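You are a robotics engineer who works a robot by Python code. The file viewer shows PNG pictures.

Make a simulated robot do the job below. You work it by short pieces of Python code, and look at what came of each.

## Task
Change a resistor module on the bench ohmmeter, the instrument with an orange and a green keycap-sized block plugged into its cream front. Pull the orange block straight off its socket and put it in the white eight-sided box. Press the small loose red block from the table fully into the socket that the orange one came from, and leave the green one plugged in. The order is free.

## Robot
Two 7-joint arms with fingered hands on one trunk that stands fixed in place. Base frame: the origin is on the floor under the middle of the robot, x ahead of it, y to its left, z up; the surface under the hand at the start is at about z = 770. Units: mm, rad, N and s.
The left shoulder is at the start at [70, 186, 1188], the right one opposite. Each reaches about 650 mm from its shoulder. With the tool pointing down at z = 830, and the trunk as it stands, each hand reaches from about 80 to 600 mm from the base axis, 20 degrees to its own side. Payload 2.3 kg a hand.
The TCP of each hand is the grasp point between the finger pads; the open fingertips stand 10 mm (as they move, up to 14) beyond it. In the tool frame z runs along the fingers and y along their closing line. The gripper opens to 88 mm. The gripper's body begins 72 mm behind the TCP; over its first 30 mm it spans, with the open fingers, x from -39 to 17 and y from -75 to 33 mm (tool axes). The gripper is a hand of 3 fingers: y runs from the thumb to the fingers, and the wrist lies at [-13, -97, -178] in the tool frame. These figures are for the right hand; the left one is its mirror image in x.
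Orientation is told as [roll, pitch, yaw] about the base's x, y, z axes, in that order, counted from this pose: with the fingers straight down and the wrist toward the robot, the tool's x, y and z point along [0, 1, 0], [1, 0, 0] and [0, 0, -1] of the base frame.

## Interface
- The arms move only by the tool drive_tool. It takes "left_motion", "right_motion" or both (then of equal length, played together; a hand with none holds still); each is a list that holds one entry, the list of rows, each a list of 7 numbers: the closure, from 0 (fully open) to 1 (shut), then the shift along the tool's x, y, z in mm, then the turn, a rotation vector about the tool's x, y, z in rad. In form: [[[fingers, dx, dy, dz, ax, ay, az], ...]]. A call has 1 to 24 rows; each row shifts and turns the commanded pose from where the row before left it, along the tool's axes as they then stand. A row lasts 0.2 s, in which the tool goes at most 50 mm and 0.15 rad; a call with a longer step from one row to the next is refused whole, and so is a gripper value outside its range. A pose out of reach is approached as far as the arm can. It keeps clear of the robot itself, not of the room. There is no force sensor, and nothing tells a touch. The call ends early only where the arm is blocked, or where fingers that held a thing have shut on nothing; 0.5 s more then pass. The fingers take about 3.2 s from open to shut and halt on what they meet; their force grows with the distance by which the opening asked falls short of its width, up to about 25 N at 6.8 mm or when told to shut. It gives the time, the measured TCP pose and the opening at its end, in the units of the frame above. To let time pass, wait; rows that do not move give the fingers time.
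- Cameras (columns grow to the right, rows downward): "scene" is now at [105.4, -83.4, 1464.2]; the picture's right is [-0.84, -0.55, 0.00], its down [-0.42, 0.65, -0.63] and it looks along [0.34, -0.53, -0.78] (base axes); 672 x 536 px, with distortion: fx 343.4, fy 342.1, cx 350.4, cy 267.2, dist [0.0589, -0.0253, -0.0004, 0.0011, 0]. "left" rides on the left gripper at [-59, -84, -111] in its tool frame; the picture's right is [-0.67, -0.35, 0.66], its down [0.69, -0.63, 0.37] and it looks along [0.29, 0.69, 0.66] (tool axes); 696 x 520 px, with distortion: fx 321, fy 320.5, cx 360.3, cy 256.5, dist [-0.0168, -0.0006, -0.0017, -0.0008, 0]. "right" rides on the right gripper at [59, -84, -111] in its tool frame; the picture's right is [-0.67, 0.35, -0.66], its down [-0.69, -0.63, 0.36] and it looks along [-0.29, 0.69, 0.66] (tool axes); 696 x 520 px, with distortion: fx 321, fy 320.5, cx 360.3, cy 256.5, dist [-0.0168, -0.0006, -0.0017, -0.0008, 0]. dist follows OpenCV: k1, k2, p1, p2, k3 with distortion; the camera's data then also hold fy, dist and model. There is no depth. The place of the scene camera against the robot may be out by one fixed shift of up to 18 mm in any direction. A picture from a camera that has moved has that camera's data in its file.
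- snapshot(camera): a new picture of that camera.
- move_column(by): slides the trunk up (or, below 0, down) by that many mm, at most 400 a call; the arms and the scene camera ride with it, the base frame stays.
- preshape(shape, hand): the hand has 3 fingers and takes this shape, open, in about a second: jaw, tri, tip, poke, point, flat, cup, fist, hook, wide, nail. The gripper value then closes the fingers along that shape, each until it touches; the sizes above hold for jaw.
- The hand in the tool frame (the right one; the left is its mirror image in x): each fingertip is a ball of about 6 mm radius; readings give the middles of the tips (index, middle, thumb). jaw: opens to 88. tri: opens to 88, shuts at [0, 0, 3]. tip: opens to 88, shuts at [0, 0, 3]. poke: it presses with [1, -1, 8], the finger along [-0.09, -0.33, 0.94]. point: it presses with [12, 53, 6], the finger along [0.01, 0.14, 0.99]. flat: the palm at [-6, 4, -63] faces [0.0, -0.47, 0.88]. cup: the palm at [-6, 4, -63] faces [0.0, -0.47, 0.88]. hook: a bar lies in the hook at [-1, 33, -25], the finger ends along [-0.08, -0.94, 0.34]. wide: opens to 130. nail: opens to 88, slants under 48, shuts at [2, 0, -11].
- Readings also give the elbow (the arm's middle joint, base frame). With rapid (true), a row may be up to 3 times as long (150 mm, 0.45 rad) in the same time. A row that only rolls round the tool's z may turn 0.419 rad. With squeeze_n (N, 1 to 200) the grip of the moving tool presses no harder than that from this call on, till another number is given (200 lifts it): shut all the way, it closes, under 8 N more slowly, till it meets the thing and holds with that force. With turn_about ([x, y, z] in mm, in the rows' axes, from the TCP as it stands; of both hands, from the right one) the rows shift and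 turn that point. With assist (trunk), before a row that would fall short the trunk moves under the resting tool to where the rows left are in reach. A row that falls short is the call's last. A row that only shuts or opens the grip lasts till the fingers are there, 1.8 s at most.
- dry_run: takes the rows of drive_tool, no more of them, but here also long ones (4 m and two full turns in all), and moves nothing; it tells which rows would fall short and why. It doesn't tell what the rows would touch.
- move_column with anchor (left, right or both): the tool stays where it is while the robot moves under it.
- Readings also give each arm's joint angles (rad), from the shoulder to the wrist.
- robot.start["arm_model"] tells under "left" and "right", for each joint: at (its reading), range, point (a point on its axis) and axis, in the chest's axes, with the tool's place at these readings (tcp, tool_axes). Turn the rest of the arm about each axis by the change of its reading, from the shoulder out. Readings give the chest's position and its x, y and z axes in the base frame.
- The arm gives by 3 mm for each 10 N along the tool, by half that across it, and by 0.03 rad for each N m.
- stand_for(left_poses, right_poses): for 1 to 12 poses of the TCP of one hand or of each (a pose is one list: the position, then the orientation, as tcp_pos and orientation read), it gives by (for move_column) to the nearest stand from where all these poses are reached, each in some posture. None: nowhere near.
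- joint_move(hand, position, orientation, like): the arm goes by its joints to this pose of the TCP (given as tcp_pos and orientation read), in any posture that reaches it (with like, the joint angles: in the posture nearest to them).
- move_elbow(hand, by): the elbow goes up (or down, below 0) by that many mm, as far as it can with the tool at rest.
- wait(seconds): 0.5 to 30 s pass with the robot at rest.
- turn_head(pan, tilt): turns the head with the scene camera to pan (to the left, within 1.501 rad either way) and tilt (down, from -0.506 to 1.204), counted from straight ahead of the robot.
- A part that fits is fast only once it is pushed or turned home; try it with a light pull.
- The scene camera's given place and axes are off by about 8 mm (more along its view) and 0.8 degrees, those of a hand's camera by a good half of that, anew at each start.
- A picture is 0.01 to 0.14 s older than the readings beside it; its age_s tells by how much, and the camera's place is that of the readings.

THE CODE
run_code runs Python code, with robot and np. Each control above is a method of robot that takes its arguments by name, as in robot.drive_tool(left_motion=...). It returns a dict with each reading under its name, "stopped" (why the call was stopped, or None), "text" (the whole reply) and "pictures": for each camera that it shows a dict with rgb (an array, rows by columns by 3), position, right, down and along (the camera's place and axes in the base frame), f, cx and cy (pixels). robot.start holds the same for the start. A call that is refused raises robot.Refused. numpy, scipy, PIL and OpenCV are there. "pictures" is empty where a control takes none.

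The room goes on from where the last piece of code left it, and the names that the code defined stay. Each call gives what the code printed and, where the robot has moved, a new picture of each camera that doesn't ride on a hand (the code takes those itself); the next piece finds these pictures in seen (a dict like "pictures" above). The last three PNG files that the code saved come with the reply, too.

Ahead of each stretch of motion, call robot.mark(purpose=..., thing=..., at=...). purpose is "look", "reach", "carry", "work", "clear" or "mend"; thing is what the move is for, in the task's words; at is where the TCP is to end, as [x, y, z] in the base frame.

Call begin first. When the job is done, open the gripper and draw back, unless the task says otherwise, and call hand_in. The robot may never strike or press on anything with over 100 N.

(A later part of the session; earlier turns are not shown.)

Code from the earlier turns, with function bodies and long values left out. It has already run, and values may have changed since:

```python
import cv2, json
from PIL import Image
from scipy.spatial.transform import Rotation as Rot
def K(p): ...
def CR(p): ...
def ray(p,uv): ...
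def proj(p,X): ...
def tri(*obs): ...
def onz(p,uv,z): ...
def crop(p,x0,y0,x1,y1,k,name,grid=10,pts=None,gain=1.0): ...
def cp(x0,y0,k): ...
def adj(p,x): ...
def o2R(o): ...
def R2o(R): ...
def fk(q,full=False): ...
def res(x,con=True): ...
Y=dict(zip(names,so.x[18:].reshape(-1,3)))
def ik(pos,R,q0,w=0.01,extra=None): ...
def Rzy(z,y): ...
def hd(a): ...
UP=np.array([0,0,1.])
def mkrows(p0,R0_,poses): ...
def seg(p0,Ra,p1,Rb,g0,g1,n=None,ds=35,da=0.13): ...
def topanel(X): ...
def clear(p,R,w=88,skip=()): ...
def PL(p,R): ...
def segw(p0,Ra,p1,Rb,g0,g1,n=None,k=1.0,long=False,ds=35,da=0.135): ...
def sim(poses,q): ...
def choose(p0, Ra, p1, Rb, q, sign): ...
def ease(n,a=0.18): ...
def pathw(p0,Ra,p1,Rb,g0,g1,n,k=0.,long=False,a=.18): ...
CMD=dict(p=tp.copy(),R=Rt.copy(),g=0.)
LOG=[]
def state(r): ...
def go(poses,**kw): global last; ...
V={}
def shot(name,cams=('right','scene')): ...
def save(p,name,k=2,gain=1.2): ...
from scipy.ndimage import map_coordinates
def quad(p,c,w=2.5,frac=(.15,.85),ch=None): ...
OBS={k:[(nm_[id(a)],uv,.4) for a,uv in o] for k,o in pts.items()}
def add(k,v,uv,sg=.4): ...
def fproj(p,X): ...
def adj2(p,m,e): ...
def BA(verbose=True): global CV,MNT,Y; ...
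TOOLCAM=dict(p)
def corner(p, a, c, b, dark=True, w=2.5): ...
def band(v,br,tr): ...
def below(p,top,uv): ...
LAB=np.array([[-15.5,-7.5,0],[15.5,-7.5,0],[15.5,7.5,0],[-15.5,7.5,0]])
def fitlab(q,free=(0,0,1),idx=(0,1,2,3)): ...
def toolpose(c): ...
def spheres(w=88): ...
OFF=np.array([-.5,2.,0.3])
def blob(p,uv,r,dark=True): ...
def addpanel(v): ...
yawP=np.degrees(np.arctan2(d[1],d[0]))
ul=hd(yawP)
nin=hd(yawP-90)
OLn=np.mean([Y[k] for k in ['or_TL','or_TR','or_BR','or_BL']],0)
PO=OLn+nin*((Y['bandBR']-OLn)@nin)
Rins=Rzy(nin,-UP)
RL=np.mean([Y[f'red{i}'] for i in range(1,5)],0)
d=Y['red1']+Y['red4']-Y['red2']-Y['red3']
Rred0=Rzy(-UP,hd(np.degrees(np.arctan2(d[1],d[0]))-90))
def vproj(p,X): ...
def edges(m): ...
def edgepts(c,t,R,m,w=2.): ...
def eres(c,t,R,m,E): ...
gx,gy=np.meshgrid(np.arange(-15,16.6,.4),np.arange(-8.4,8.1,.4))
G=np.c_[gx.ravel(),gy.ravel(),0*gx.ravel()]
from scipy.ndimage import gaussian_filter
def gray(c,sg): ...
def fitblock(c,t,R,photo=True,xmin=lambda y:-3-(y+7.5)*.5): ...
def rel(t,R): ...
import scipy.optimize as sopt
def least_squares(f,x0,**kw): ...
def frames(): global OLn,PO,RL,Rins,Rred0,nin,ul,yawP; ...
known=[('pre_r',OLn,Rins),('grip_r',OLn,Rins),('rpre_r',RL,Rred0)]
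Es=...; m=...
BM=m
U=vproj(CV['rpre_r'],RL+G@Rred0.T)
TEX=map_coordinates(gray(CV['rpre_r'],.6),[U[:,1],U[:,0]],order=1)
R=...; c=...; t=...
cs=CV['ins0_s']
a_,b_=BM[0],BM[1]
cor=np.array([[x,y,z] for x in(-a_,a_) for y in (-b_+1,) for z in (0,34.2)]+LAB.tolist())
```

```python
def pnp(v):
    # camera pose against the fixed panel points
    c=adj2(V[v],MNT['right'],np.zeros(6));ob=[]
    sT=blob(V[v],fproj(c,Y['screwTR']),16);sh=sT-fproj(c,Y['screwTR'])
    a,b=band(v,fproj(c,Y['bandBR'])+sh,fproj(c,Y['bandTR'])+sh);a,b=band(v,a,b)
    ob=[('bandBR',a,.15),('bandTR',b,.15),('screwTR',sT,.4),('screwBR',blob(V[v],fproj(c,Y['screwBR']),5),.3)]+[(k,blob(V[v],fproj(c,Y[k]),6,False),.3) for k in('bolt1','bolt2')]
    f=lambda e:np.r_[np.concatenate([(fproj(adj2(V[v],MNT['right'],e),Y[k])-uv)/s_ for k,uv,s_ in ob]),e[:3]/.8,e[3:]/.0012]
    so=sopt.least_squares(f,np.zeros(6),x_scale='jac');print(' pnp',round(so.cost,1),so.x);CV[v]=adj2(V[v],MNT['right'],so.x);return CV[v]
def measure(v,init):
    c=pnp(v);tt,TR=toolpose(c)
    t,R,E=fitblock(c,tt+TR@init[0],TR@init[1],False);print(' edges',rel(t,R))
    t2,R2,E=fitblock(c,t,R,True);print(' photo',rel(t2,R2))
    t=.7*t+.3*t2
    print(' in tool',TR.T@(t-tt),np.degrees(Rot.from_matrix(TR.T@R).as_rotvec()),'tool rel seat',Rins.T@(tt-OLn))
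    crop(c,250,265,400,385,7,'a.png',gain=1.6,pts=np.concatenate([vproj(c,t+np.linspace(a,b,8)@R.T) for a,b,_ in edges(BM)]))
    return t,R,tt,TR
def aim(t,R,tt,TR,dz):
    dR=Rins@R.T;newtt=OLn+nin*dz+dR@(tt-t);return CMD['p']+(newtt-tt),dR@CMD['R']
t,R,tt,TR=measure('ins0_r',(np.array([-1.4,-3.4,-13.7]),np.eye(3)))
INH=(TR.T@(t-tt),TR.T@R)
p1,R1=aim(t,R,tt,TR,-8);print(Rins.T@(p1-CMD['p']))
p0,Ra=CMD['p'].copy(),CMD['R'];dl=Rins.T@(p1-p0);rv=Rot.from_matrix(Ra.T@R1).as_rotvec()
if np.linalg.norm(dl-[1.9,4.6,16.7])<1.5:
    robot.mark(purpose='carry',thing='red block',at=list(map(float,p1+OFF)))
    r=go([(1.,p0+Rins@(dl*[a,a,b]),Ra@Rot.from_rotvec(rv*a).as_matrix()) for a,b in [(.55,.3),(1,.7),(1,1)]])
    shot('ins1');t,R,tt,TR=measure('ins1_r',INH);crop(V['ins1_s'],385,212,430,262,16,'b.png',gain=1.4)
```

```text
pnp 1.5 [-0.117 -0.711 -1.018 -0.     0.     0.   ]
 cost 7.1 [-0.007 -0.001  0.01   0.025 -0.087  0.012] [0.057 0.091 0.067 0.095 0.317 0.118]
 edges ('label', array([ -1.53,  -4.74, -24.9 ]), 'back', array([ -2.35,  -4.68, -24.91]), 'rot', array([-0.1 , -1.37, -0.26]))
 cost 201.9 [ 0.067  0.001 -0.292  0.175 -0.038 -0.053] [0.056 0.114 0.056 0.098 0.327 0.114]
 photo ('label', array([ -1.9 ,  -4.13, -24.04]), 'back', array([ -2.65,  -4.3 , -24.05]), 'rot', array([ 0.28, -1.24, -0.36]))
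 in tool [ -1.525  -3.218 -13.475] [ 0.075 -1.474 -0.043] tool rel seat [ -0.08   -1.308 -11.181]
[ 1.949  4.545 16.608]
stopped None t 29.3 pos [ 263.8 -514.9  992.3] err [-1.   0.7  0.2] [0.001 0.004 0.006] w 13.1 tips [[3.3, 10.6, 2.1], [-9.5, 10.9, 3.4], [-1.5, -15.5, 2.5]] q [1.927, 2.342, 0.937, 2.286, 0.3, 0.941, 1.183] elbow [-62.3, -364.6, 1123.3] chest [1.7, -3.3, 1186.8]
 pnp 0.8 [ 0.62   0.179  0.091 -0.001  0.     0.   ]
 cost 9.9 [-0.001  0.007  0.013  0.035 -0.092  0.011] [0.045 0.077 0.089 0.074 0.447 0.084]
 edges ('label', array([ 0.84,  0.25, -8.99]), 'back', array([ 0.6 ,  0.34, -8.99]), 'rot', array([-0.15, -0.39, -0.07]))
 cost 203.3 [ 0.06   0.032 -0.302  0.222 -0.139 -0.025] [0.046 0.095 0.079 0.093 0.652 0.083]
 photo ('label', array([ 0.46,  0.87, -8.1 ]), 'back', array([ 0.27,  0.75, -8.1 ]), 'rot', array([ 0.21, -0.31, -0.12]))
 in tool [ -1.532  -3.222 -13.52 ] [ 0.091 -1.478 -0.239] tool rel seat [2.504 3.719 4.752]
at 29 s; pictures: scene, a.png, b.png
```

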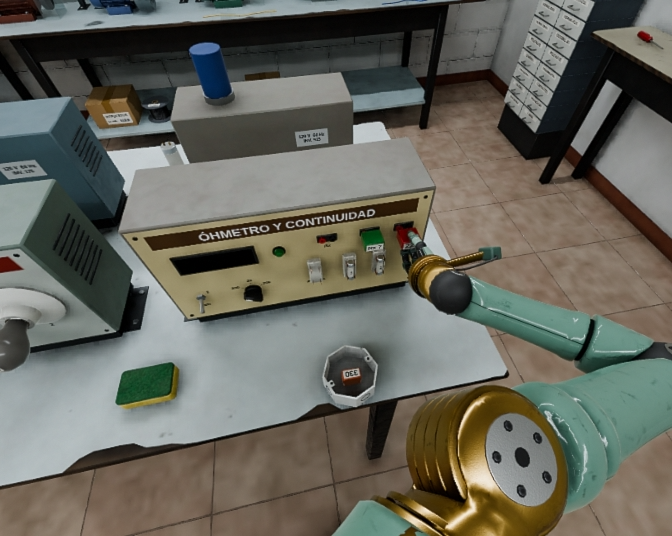

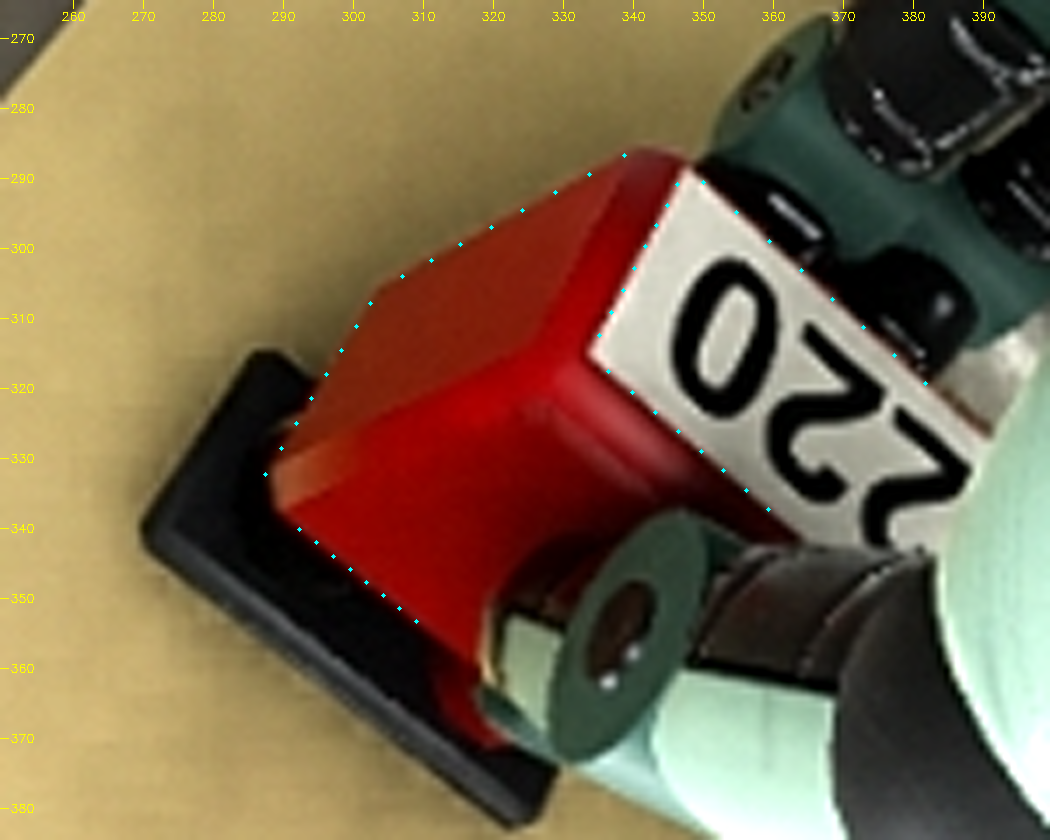

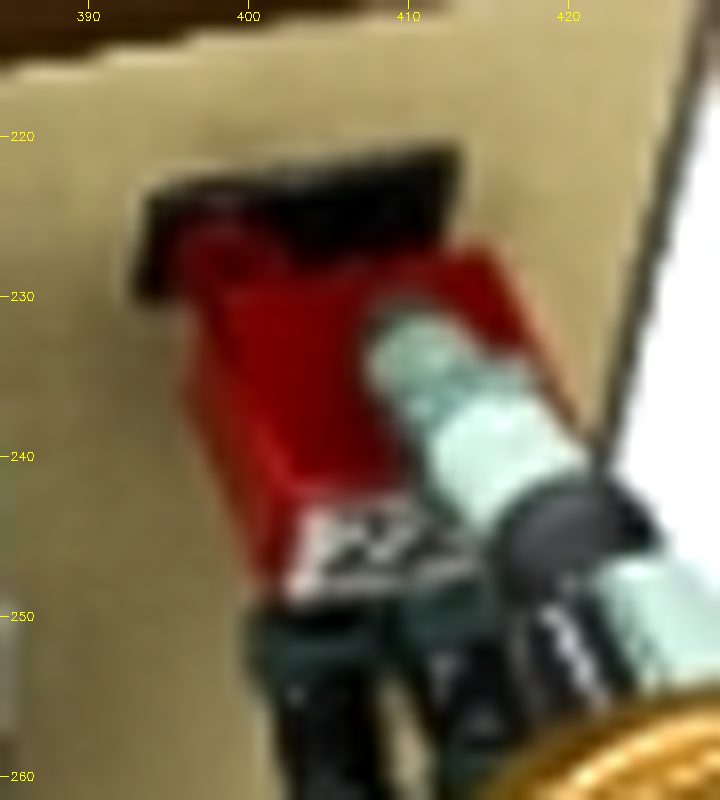

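```python
p0,Ra=CMD['p'].copy(),CMD['R']
pSeat=p0+Rins@np.array([-.5,-.4,8.7])
robot.mark(purpose='work',thing='red block',at=list(map(float,pSeat+OFF)))
r=go([(1.,pSeat+nin*d,Ra) for d in (-5.5,-2.5,0,2,4,6)])
shot('ins2');t,R,tt,TR=measure('ins2_r',INH);crop(V['ins2_s'],385,212,430,262,16,'b.png',gain=1.4)
```

```text
stopped None t 30.9 pos [ 269.4 -520.1  993.5] err [-6.1  5.5  1. ] [0.002 0.003 0.001] w 13.2 tips [[3.3, 10.6, 2.1], [-9.5, 10.9, 3.4], [-1.7, -15.0, 2.5]] q [1.95, 2.286, 0.929, 2.217, 0.328, 0.927, 1.183] elbow [-49.5, -371.0, 1122.9] chest [-1.4, 1.3, 1186.1]
 pnp 0.4 [ 0.378 -0.02   0.195 -0.     0.     0.   ]
 cost 18.9 [-0.015  0.012  0.057  0.284 -0.286  0.056] [0.048 0.107 0.1   0.261 0.453 0.122]
 edges ('label', array([ 0.81, -1.41, -1.95]), 'back', array([ 0.51, -1.88, -1.95]), 'rot', array([ 0.79, -0.5 , -0.19]))
 cost 207.3 [ 0.138  0.171 -0.333  0.383 -0.271  0.181] [0.036 0.124 0.077 0.275 0.446 0.123]
 photo ('label', array([ 0.31, -0.46, -0.64]), 'back', array([ 0.1 , -1.19, -0.64]), 'rot', array([ 1.23, -0.34, -0.25]))
 in tool [ -1.135  -4.205 -15.38 ] [ 0.982 -1.618 -0.439] tool rel seat [ 2.073  3.141 13.788]
at 31 s; pictures: scene, a.png, b.png
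```

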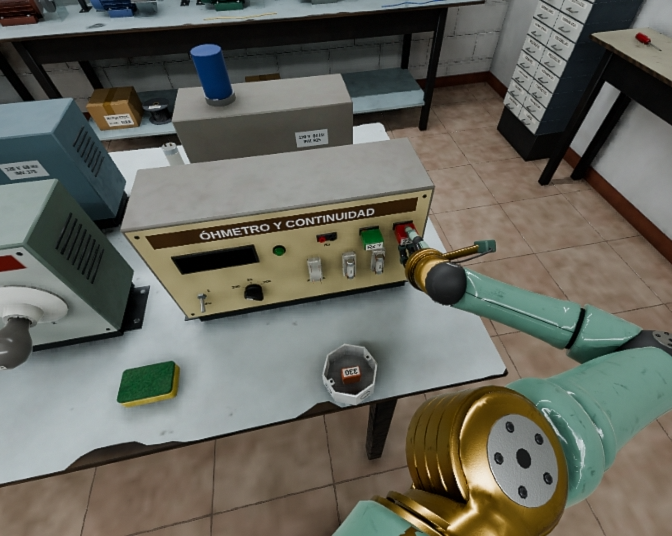

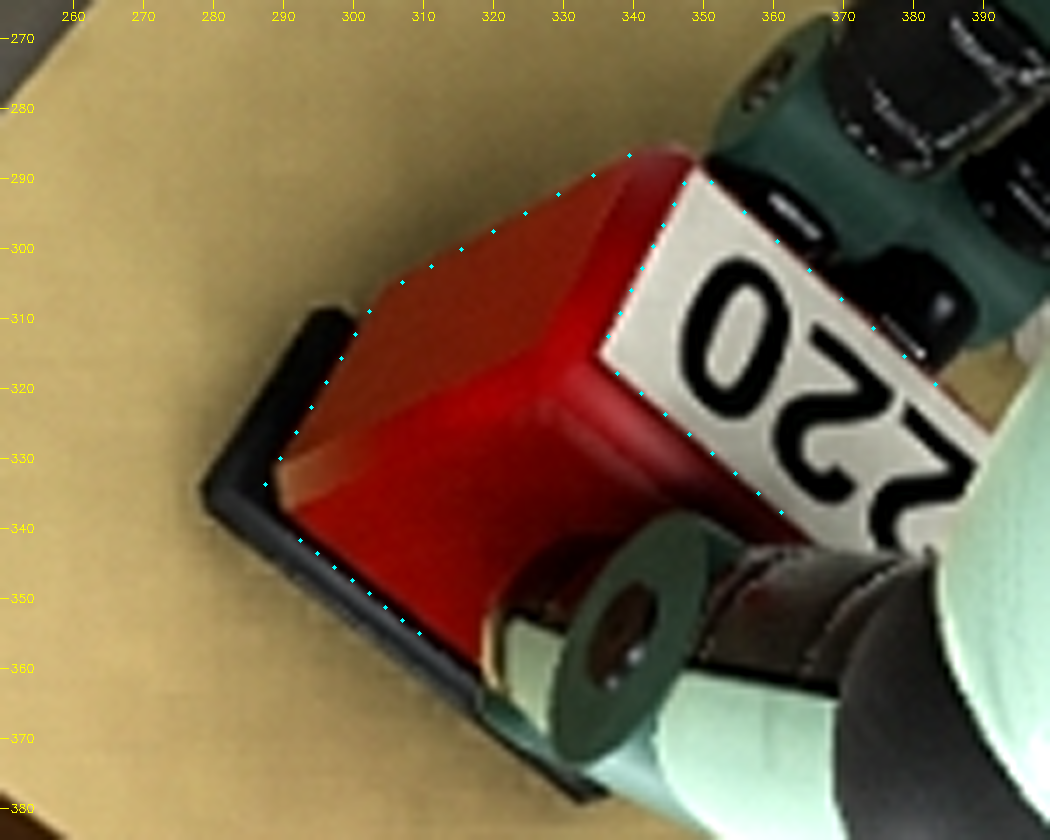

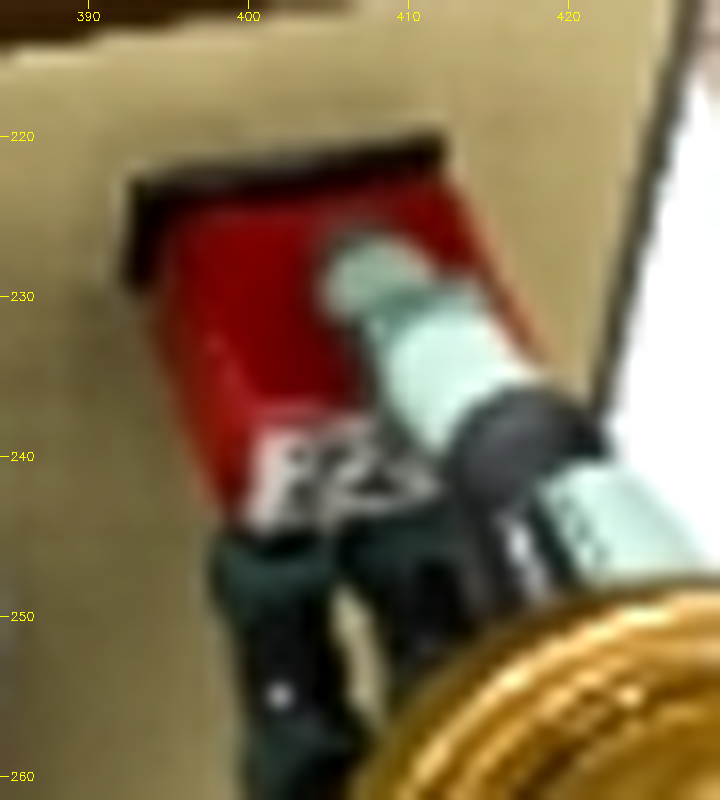

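```python
def seatres(v):
    c=CV[v];E=edgepts(c,OLn,Rins,BM,1.5);r=eres(c,OLn,Rins,BM,E);print(v,'edge offsets to the seated pose, px',np.median(r,1))
seatres('grip_r');seatres('ins2_r')
robot.mark(purpose='work',thing='red block',at=list(map(float,pSeat+OFF-1.3*nin)))
r=go([(1.,pSeat+nin*d,Ra) for d in (2.5,0,-1.3)])
shot('pull');t,R,tt,TR=measure('pull_r',INH);seatres('pull_r')
c=CV['pull_r'];crop(c,250,265,400,385,7,'a.png',gain=1.6,pts=np.concatenate([vproj(c,OLn+np.linspace(a,b,8)@Rins.T) for a,b,_ in edges(BM)]))
print([V[k]['position'] for k in ('ins1_s','ins2_s','pull_s')],[x['chest axes'][2] for x in LOG[-3:]])
```

```text
grip_r edge offsets to the seated pose, px [ 0.002  0.039 -0.217  0.035 -0.204 -0.118]
ins2_r edge offsets to the seated pose, px [ 0.039  0.027 -0.173 -0.002 -0.204  0.776]
stopped None t 31.8 pos [ 268.9 -519.6  993.6] err [-1.5  0.8  1.1] [0.001 0.005 0.004] w 13.0 tips [[3.3, 10.6, 2.1], [-10.8, 10.8, 2.9], [-1.4, -14.5, 1.7]] q [1.941, 2.306, 0.937, 2.25, 0.319, 0.941, 1.183] elbow [-54.3, -366.0, 1123.7] chest [1.6, -3.9, 1187.6]
 pnp 1.8 [-0.594 -0.839  0.15   0.001  0.     0.   ]
 cost 19.4 [-0.014  0.008  0.054  0.242 -0.301  0.049] [0.056 0.086 0.119 0.277 0.479 0.098]
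 edges ('label', array([ 0.83, -1.47, -2.23]), 'back', array([ 0.56, -1.96, -2.23]), 'rot', array([ 0.83, -0.45, -0.21]))
 cost 237.2 [ 0.178  0.142 -0.392  0.333 -0.246  0.201] [0.047 0.111 0.105 0.24  0.645 0.106]
 photo ('label', array([ 0.24, -0.34, -0.69]), 'back', array([ 0.14, -1.16, -0.7 ]), 'rot', array([ 1.36, -0.16, -0.4 ]))
 in tool [ -1.163  -4.187 -14.775] [ 1.03  -1.558 -0.345] tool rel seat [ 2.092  3.111 12.969]
pull_r edge offsets to the seated pose, px [-0.227  0.235 -0.476 -0.021 -0.274  1.099]
[array([ 104.5,  -84.2, 1463.4]), array([  99.6,  -78.4, 1464. ]), array([ 103.7,  -84.1, 1463.5])] [[0.002, -0.0035, 1.0], [-0.0013, 0.0005, 1.0], [0.0014, -0.0033, 1.0]]
at 32 s; pictures: scene, a.png
```

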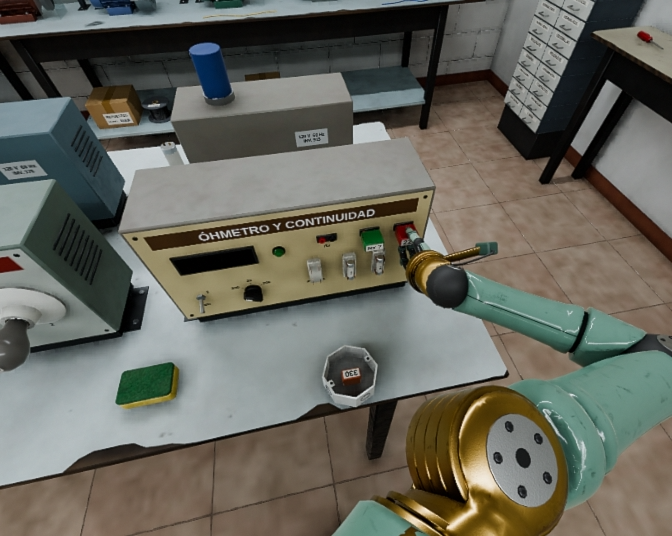

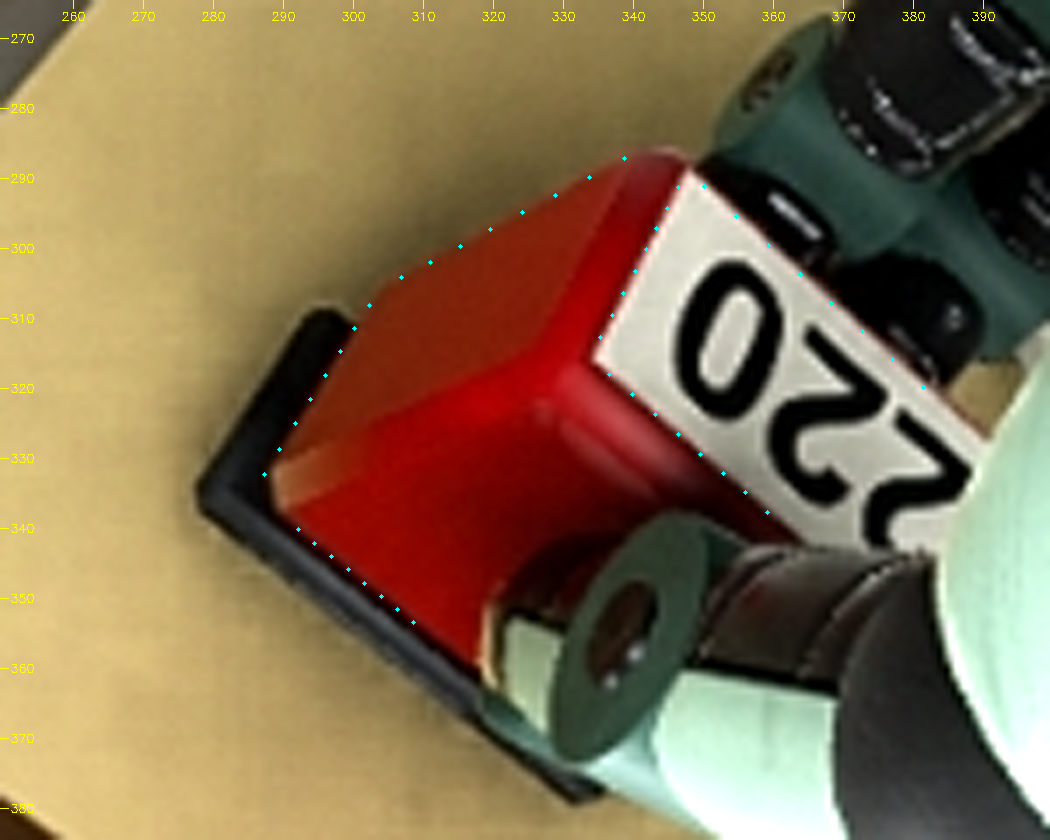

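```python
def shift(a,b,box):
    x0,y0,x1,y1=box;A_=cv2.GaussianBlur(cv2.cvtColor(V[a]['rgb'],cv2.COLOR_RGB2GRAY).astype(np.float32),(0,0),.8);B_=cv2.GaussianBlur(cv2.cvtColor(V[b]['rgb'],cv2.COLOR_RGB2GRAY).astype(np.float32),(0,0),.8)
    M=np.array([[1,0,x0],[0,1,y0]],np.float32);cc,M=cv2.findTransformECC(A_[y0:y1,x0:x1],B_,M,cv2.MOTION_TRANSLATION,(3,200,1e-7),None,1);return np.round(M[:,2]-[x0,y0],2)
for b in ('ins0_s','ins2_s','pull_s'): print(b,shift('ins1_s',b,(130,200,385,310)))
for nm,bx in dict(plate=(272,304,288,345),band=(150,355,300,450),label=(336,298,380,335)).items(): print(nm,shift('ins2_r','pull_r',bx))
```

```text
ins0_s [ 0.01 -0.11]
ins2_s [ 0.53 -1.02]
pull_s [-0.14 -0.03]
plate [-0.76  0.14]
band [-0.78 -0.14]
label [-0.89  0.37]
at 32 s; pictures: none, as the robot has not moved
```

```python
r=go([(1.,pSeat+nin*d,Ra) for d in (-3.2,)])
shot('pull2');t,R,tt,TR=measure('pull2_r',INH);seatres('pull2_r')
print('scene',shift('ins1_s','pull2_s',(130,200,385,310)))
for nm,bx in dict(plate=(272,304,288,345),band=(150,355,300,450),label=(336,298,380,335)).items(): print(nm,shift('ins2_r','pull2_r',bx))
c=CV['pull2_r'];crop(c,250,265,400,385,7,'a.png',gain=1.6,pts=np.concatenate([vproj(c,OLn+np.linspace(a,b,8)@Rins.T) for a,b,_ in edges(BM)]))
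```

```text
stopped None t 32.3 pos [ 269.3 -520.2  992.7] err [ 0.2 -1.1  0.2] [0.002 0.003 0.004] w 12.9 tips [[3.3, 10.6, 2.1], [-10.8, 10.8, 2.9], [-2.1, -15.4, 2.9]] q [1.941, 2.313, 0.935, 2.26, 0.311, 0.944, 1.185] elbow [-55.7, -366.8, 1125.6] chest [3.9, -5.6, 1187.5]
 pnp 1.8 [-0.592 -0.87   0.113  0.001  0.     0.001]
 cost 15.8 [-0.016  0.008  0.046  0.212 -0.259  0.045] [0.053 0.088 0.083 0.239 0.474 0.09 ]
 edges ('label', array([ 0.86, -1.47, -2.3 ]), 'back', array([ 0.59, -1.97, -2.3 ]), 'rot', array([ 0.84, -0.45, -0.22]))
 cost 211.7 [ 0.16   0.138 -0.433  0.334 -0.283  0.188] [0.041 0.123 0.064 0.219 0.467 0.095]
 photo ('label', array([ 0.25, -0.35, -0.72]), 'back', array([ 0.15, -1.17, -0.73]), 'rot', array([ 1.38, -0.17, -0.34]))
 in tool [ -1.11   -4.363 -14.505] [ 0.943 -1.567 -0.351] tool rel seat [ 2.058  3.259 12.648]
pull2_r edge offsets to the seated pose, px [-0.312  0.244 -0.554 -0.021 -0.241  1.063]
scene [-0.42  0.31]
plate [-1.22  0.29]
band [-1.36  0.13]
label [-1.57  0.76]
at 32 s; pictures: scene, a.png
```

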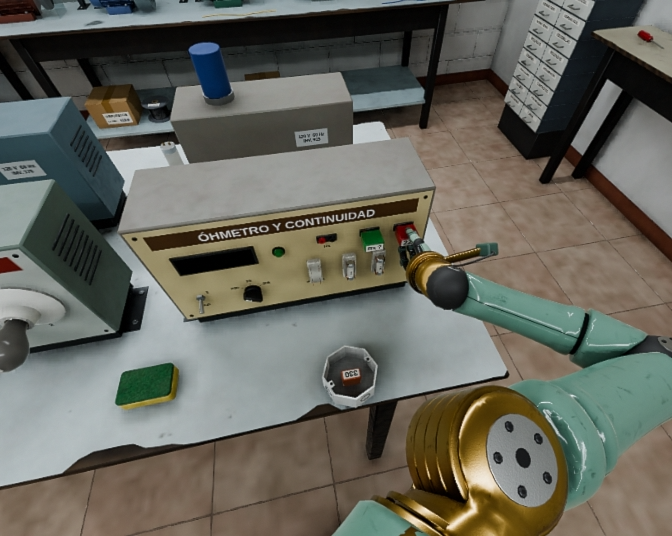

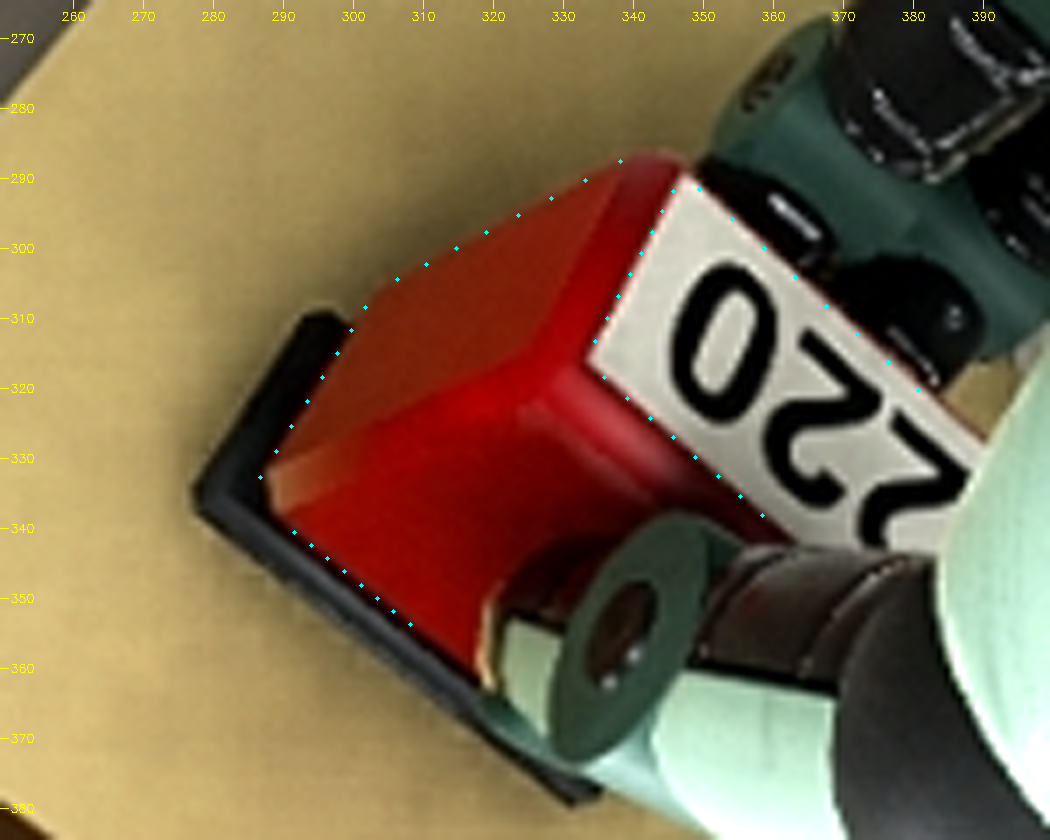

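```python
pN=pSeat-1.0*nin
pE=pN-85*nin-40*ul
A=[(1.,pN,Ra),(.6,pN,Ra)]+[(g,pN-a*nin-b*ul,Ra) for g,a,b in [(.53,8,0),(.46,24,0),(.39,44,8),(.32,64,22),(.25,79,35),(.18,85,40)]]
d=robot.dry_run(right_motion=[mkrows(CMD['p'],CMD['R'],A)])['text'];print(d)
if d.startswith('every'):
    robot.mark(purpose='clear',thing='red block',at=list(map(float,pE+OFF)))
    r=go(A)
    shot('end');save(V['end_r'],'a.png');pnp('end_r');seatres('end_r')
    c=CV['end_r'];q=quad(c,vproj(c,OLn+LAB@Rins.T),ch=[0,.5,.5],w=2);print(q-vproj(c,OLn+LAB@Rins.T))
    a=V['s0']['rgb'][130:430,90:450];b=V['end_s']['rgb'][130:430,90:450]
    Image.fromarray(cv2.resize(np.hstack([a,b]),None,fx=2.4,fy=2.4,interpolation=cv2.INTER_CUBIC)).save('b.png')
    a=V['s0']['rgb'][210:285,340:430];b=V['end_s']['rgb'][210:285,340:430]
    Image.fromarray(cv2.resize(np.hstack([a,b]),None,fx=8,fy=8,interpolation=cv2.INTER_CUBIC)).save('c.png')
```

```text
every row is in reach
right fingertips at the last pose, as now bent (base frame): [[182.0, -492.0, 982.0], [192.0, -482.0, 982.0], [184.0, -488.0, 1009.0]]
stopped None t 35.2 pos [ 182.6 -487.6  992.5] err [0.3 1.1 0. ] [0.003 0.003 0.005] w 71.5 tips [[5.3, 41.9, 3.8], [-9.7, 42.4, 3.4], [-0.2, -43.2, 2.2]] q [1.414, 2.571, 0.974, 2.475, -0.075, 0.675, 1.614] elbow [-110.4, -326.4, 1202.3] chest [1.1, -3.6, 1187.6]
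 pnp 1.1 [0.053 0.139 0.382 0.    0.    0.   ]
end_r edge offsets to the seated pose, px [-0.007  0.132 -0.179 -0.691 -0.359  1.014]
[[nan nan]
 [nan nan]
 [nan nan]
 [nan nan]]
at 35 s; pictures: scene, a.png, b.png, c.png
```

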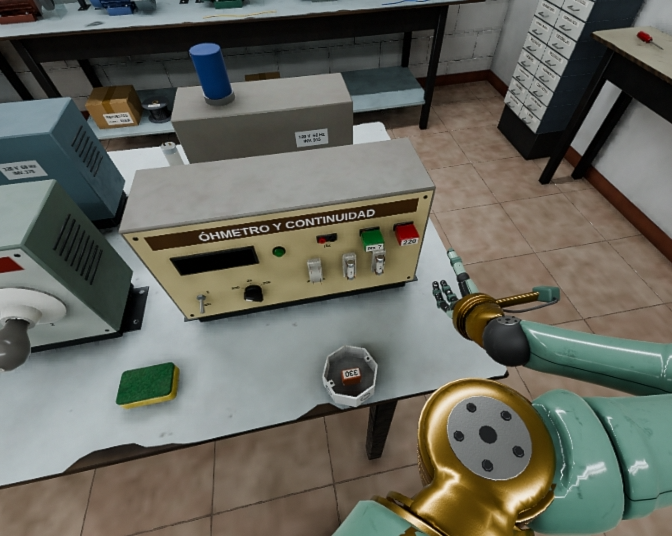

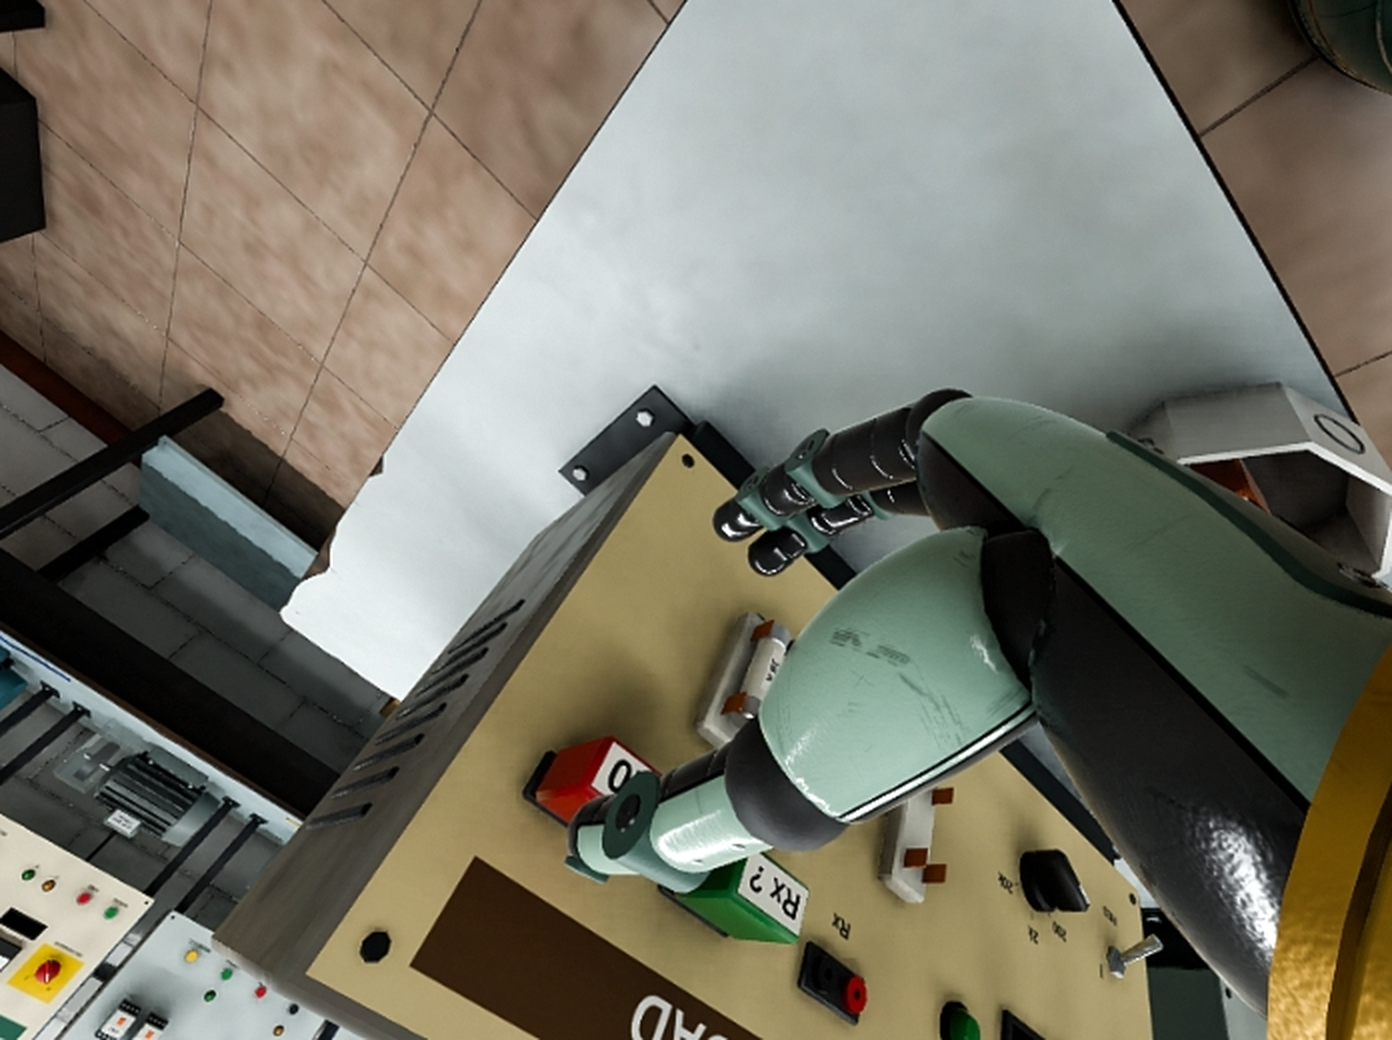

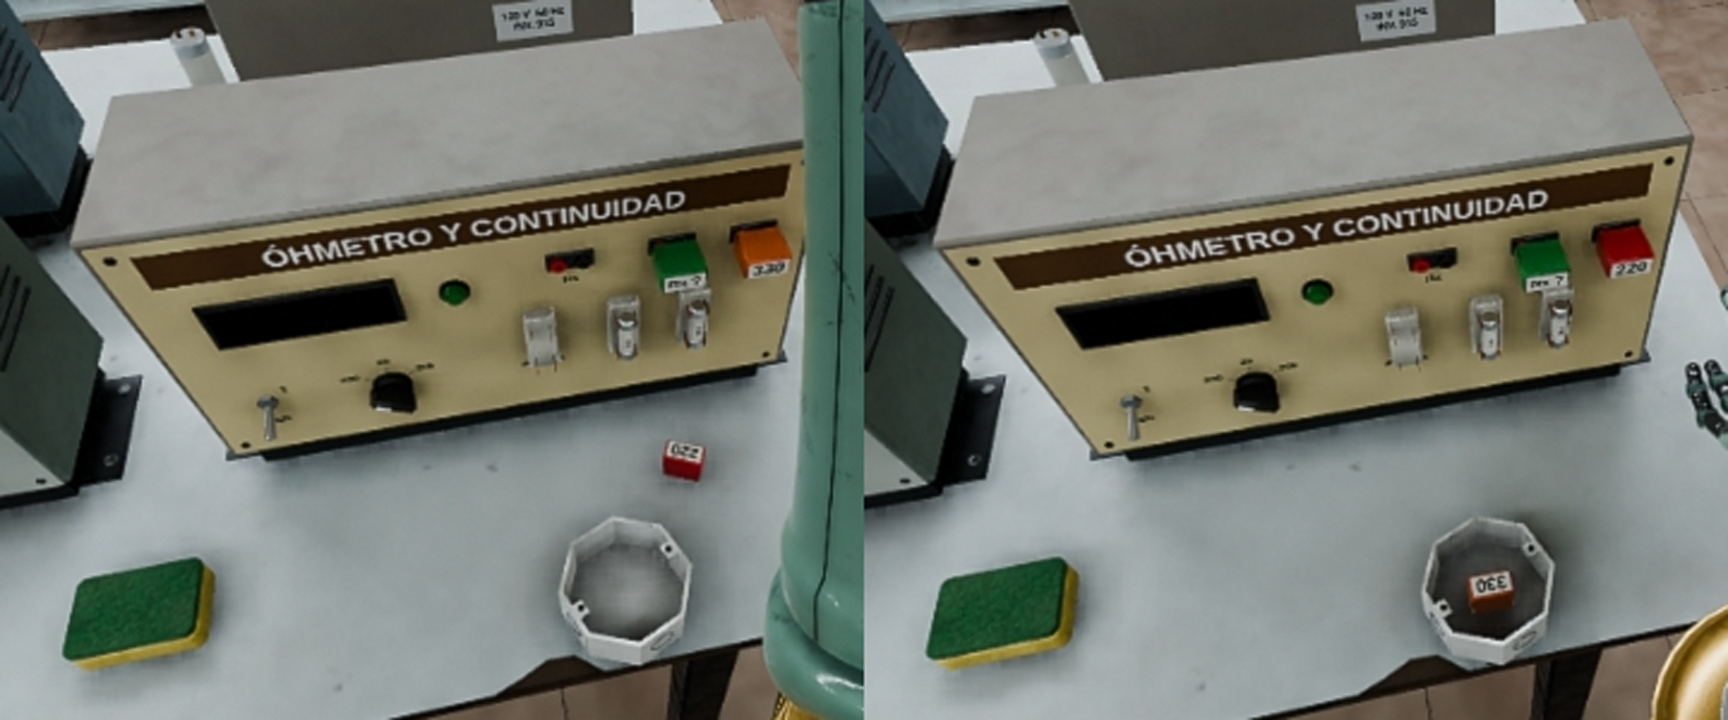

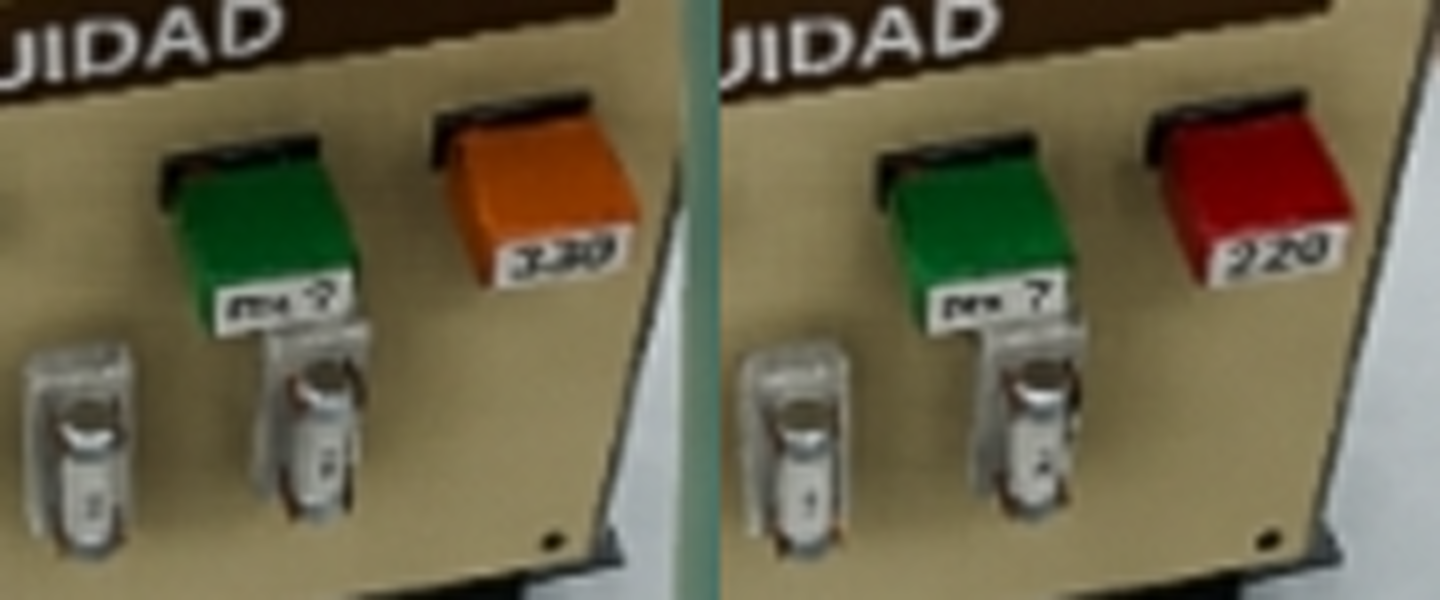

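Request:
hand_in()

```text
Handed in.
```

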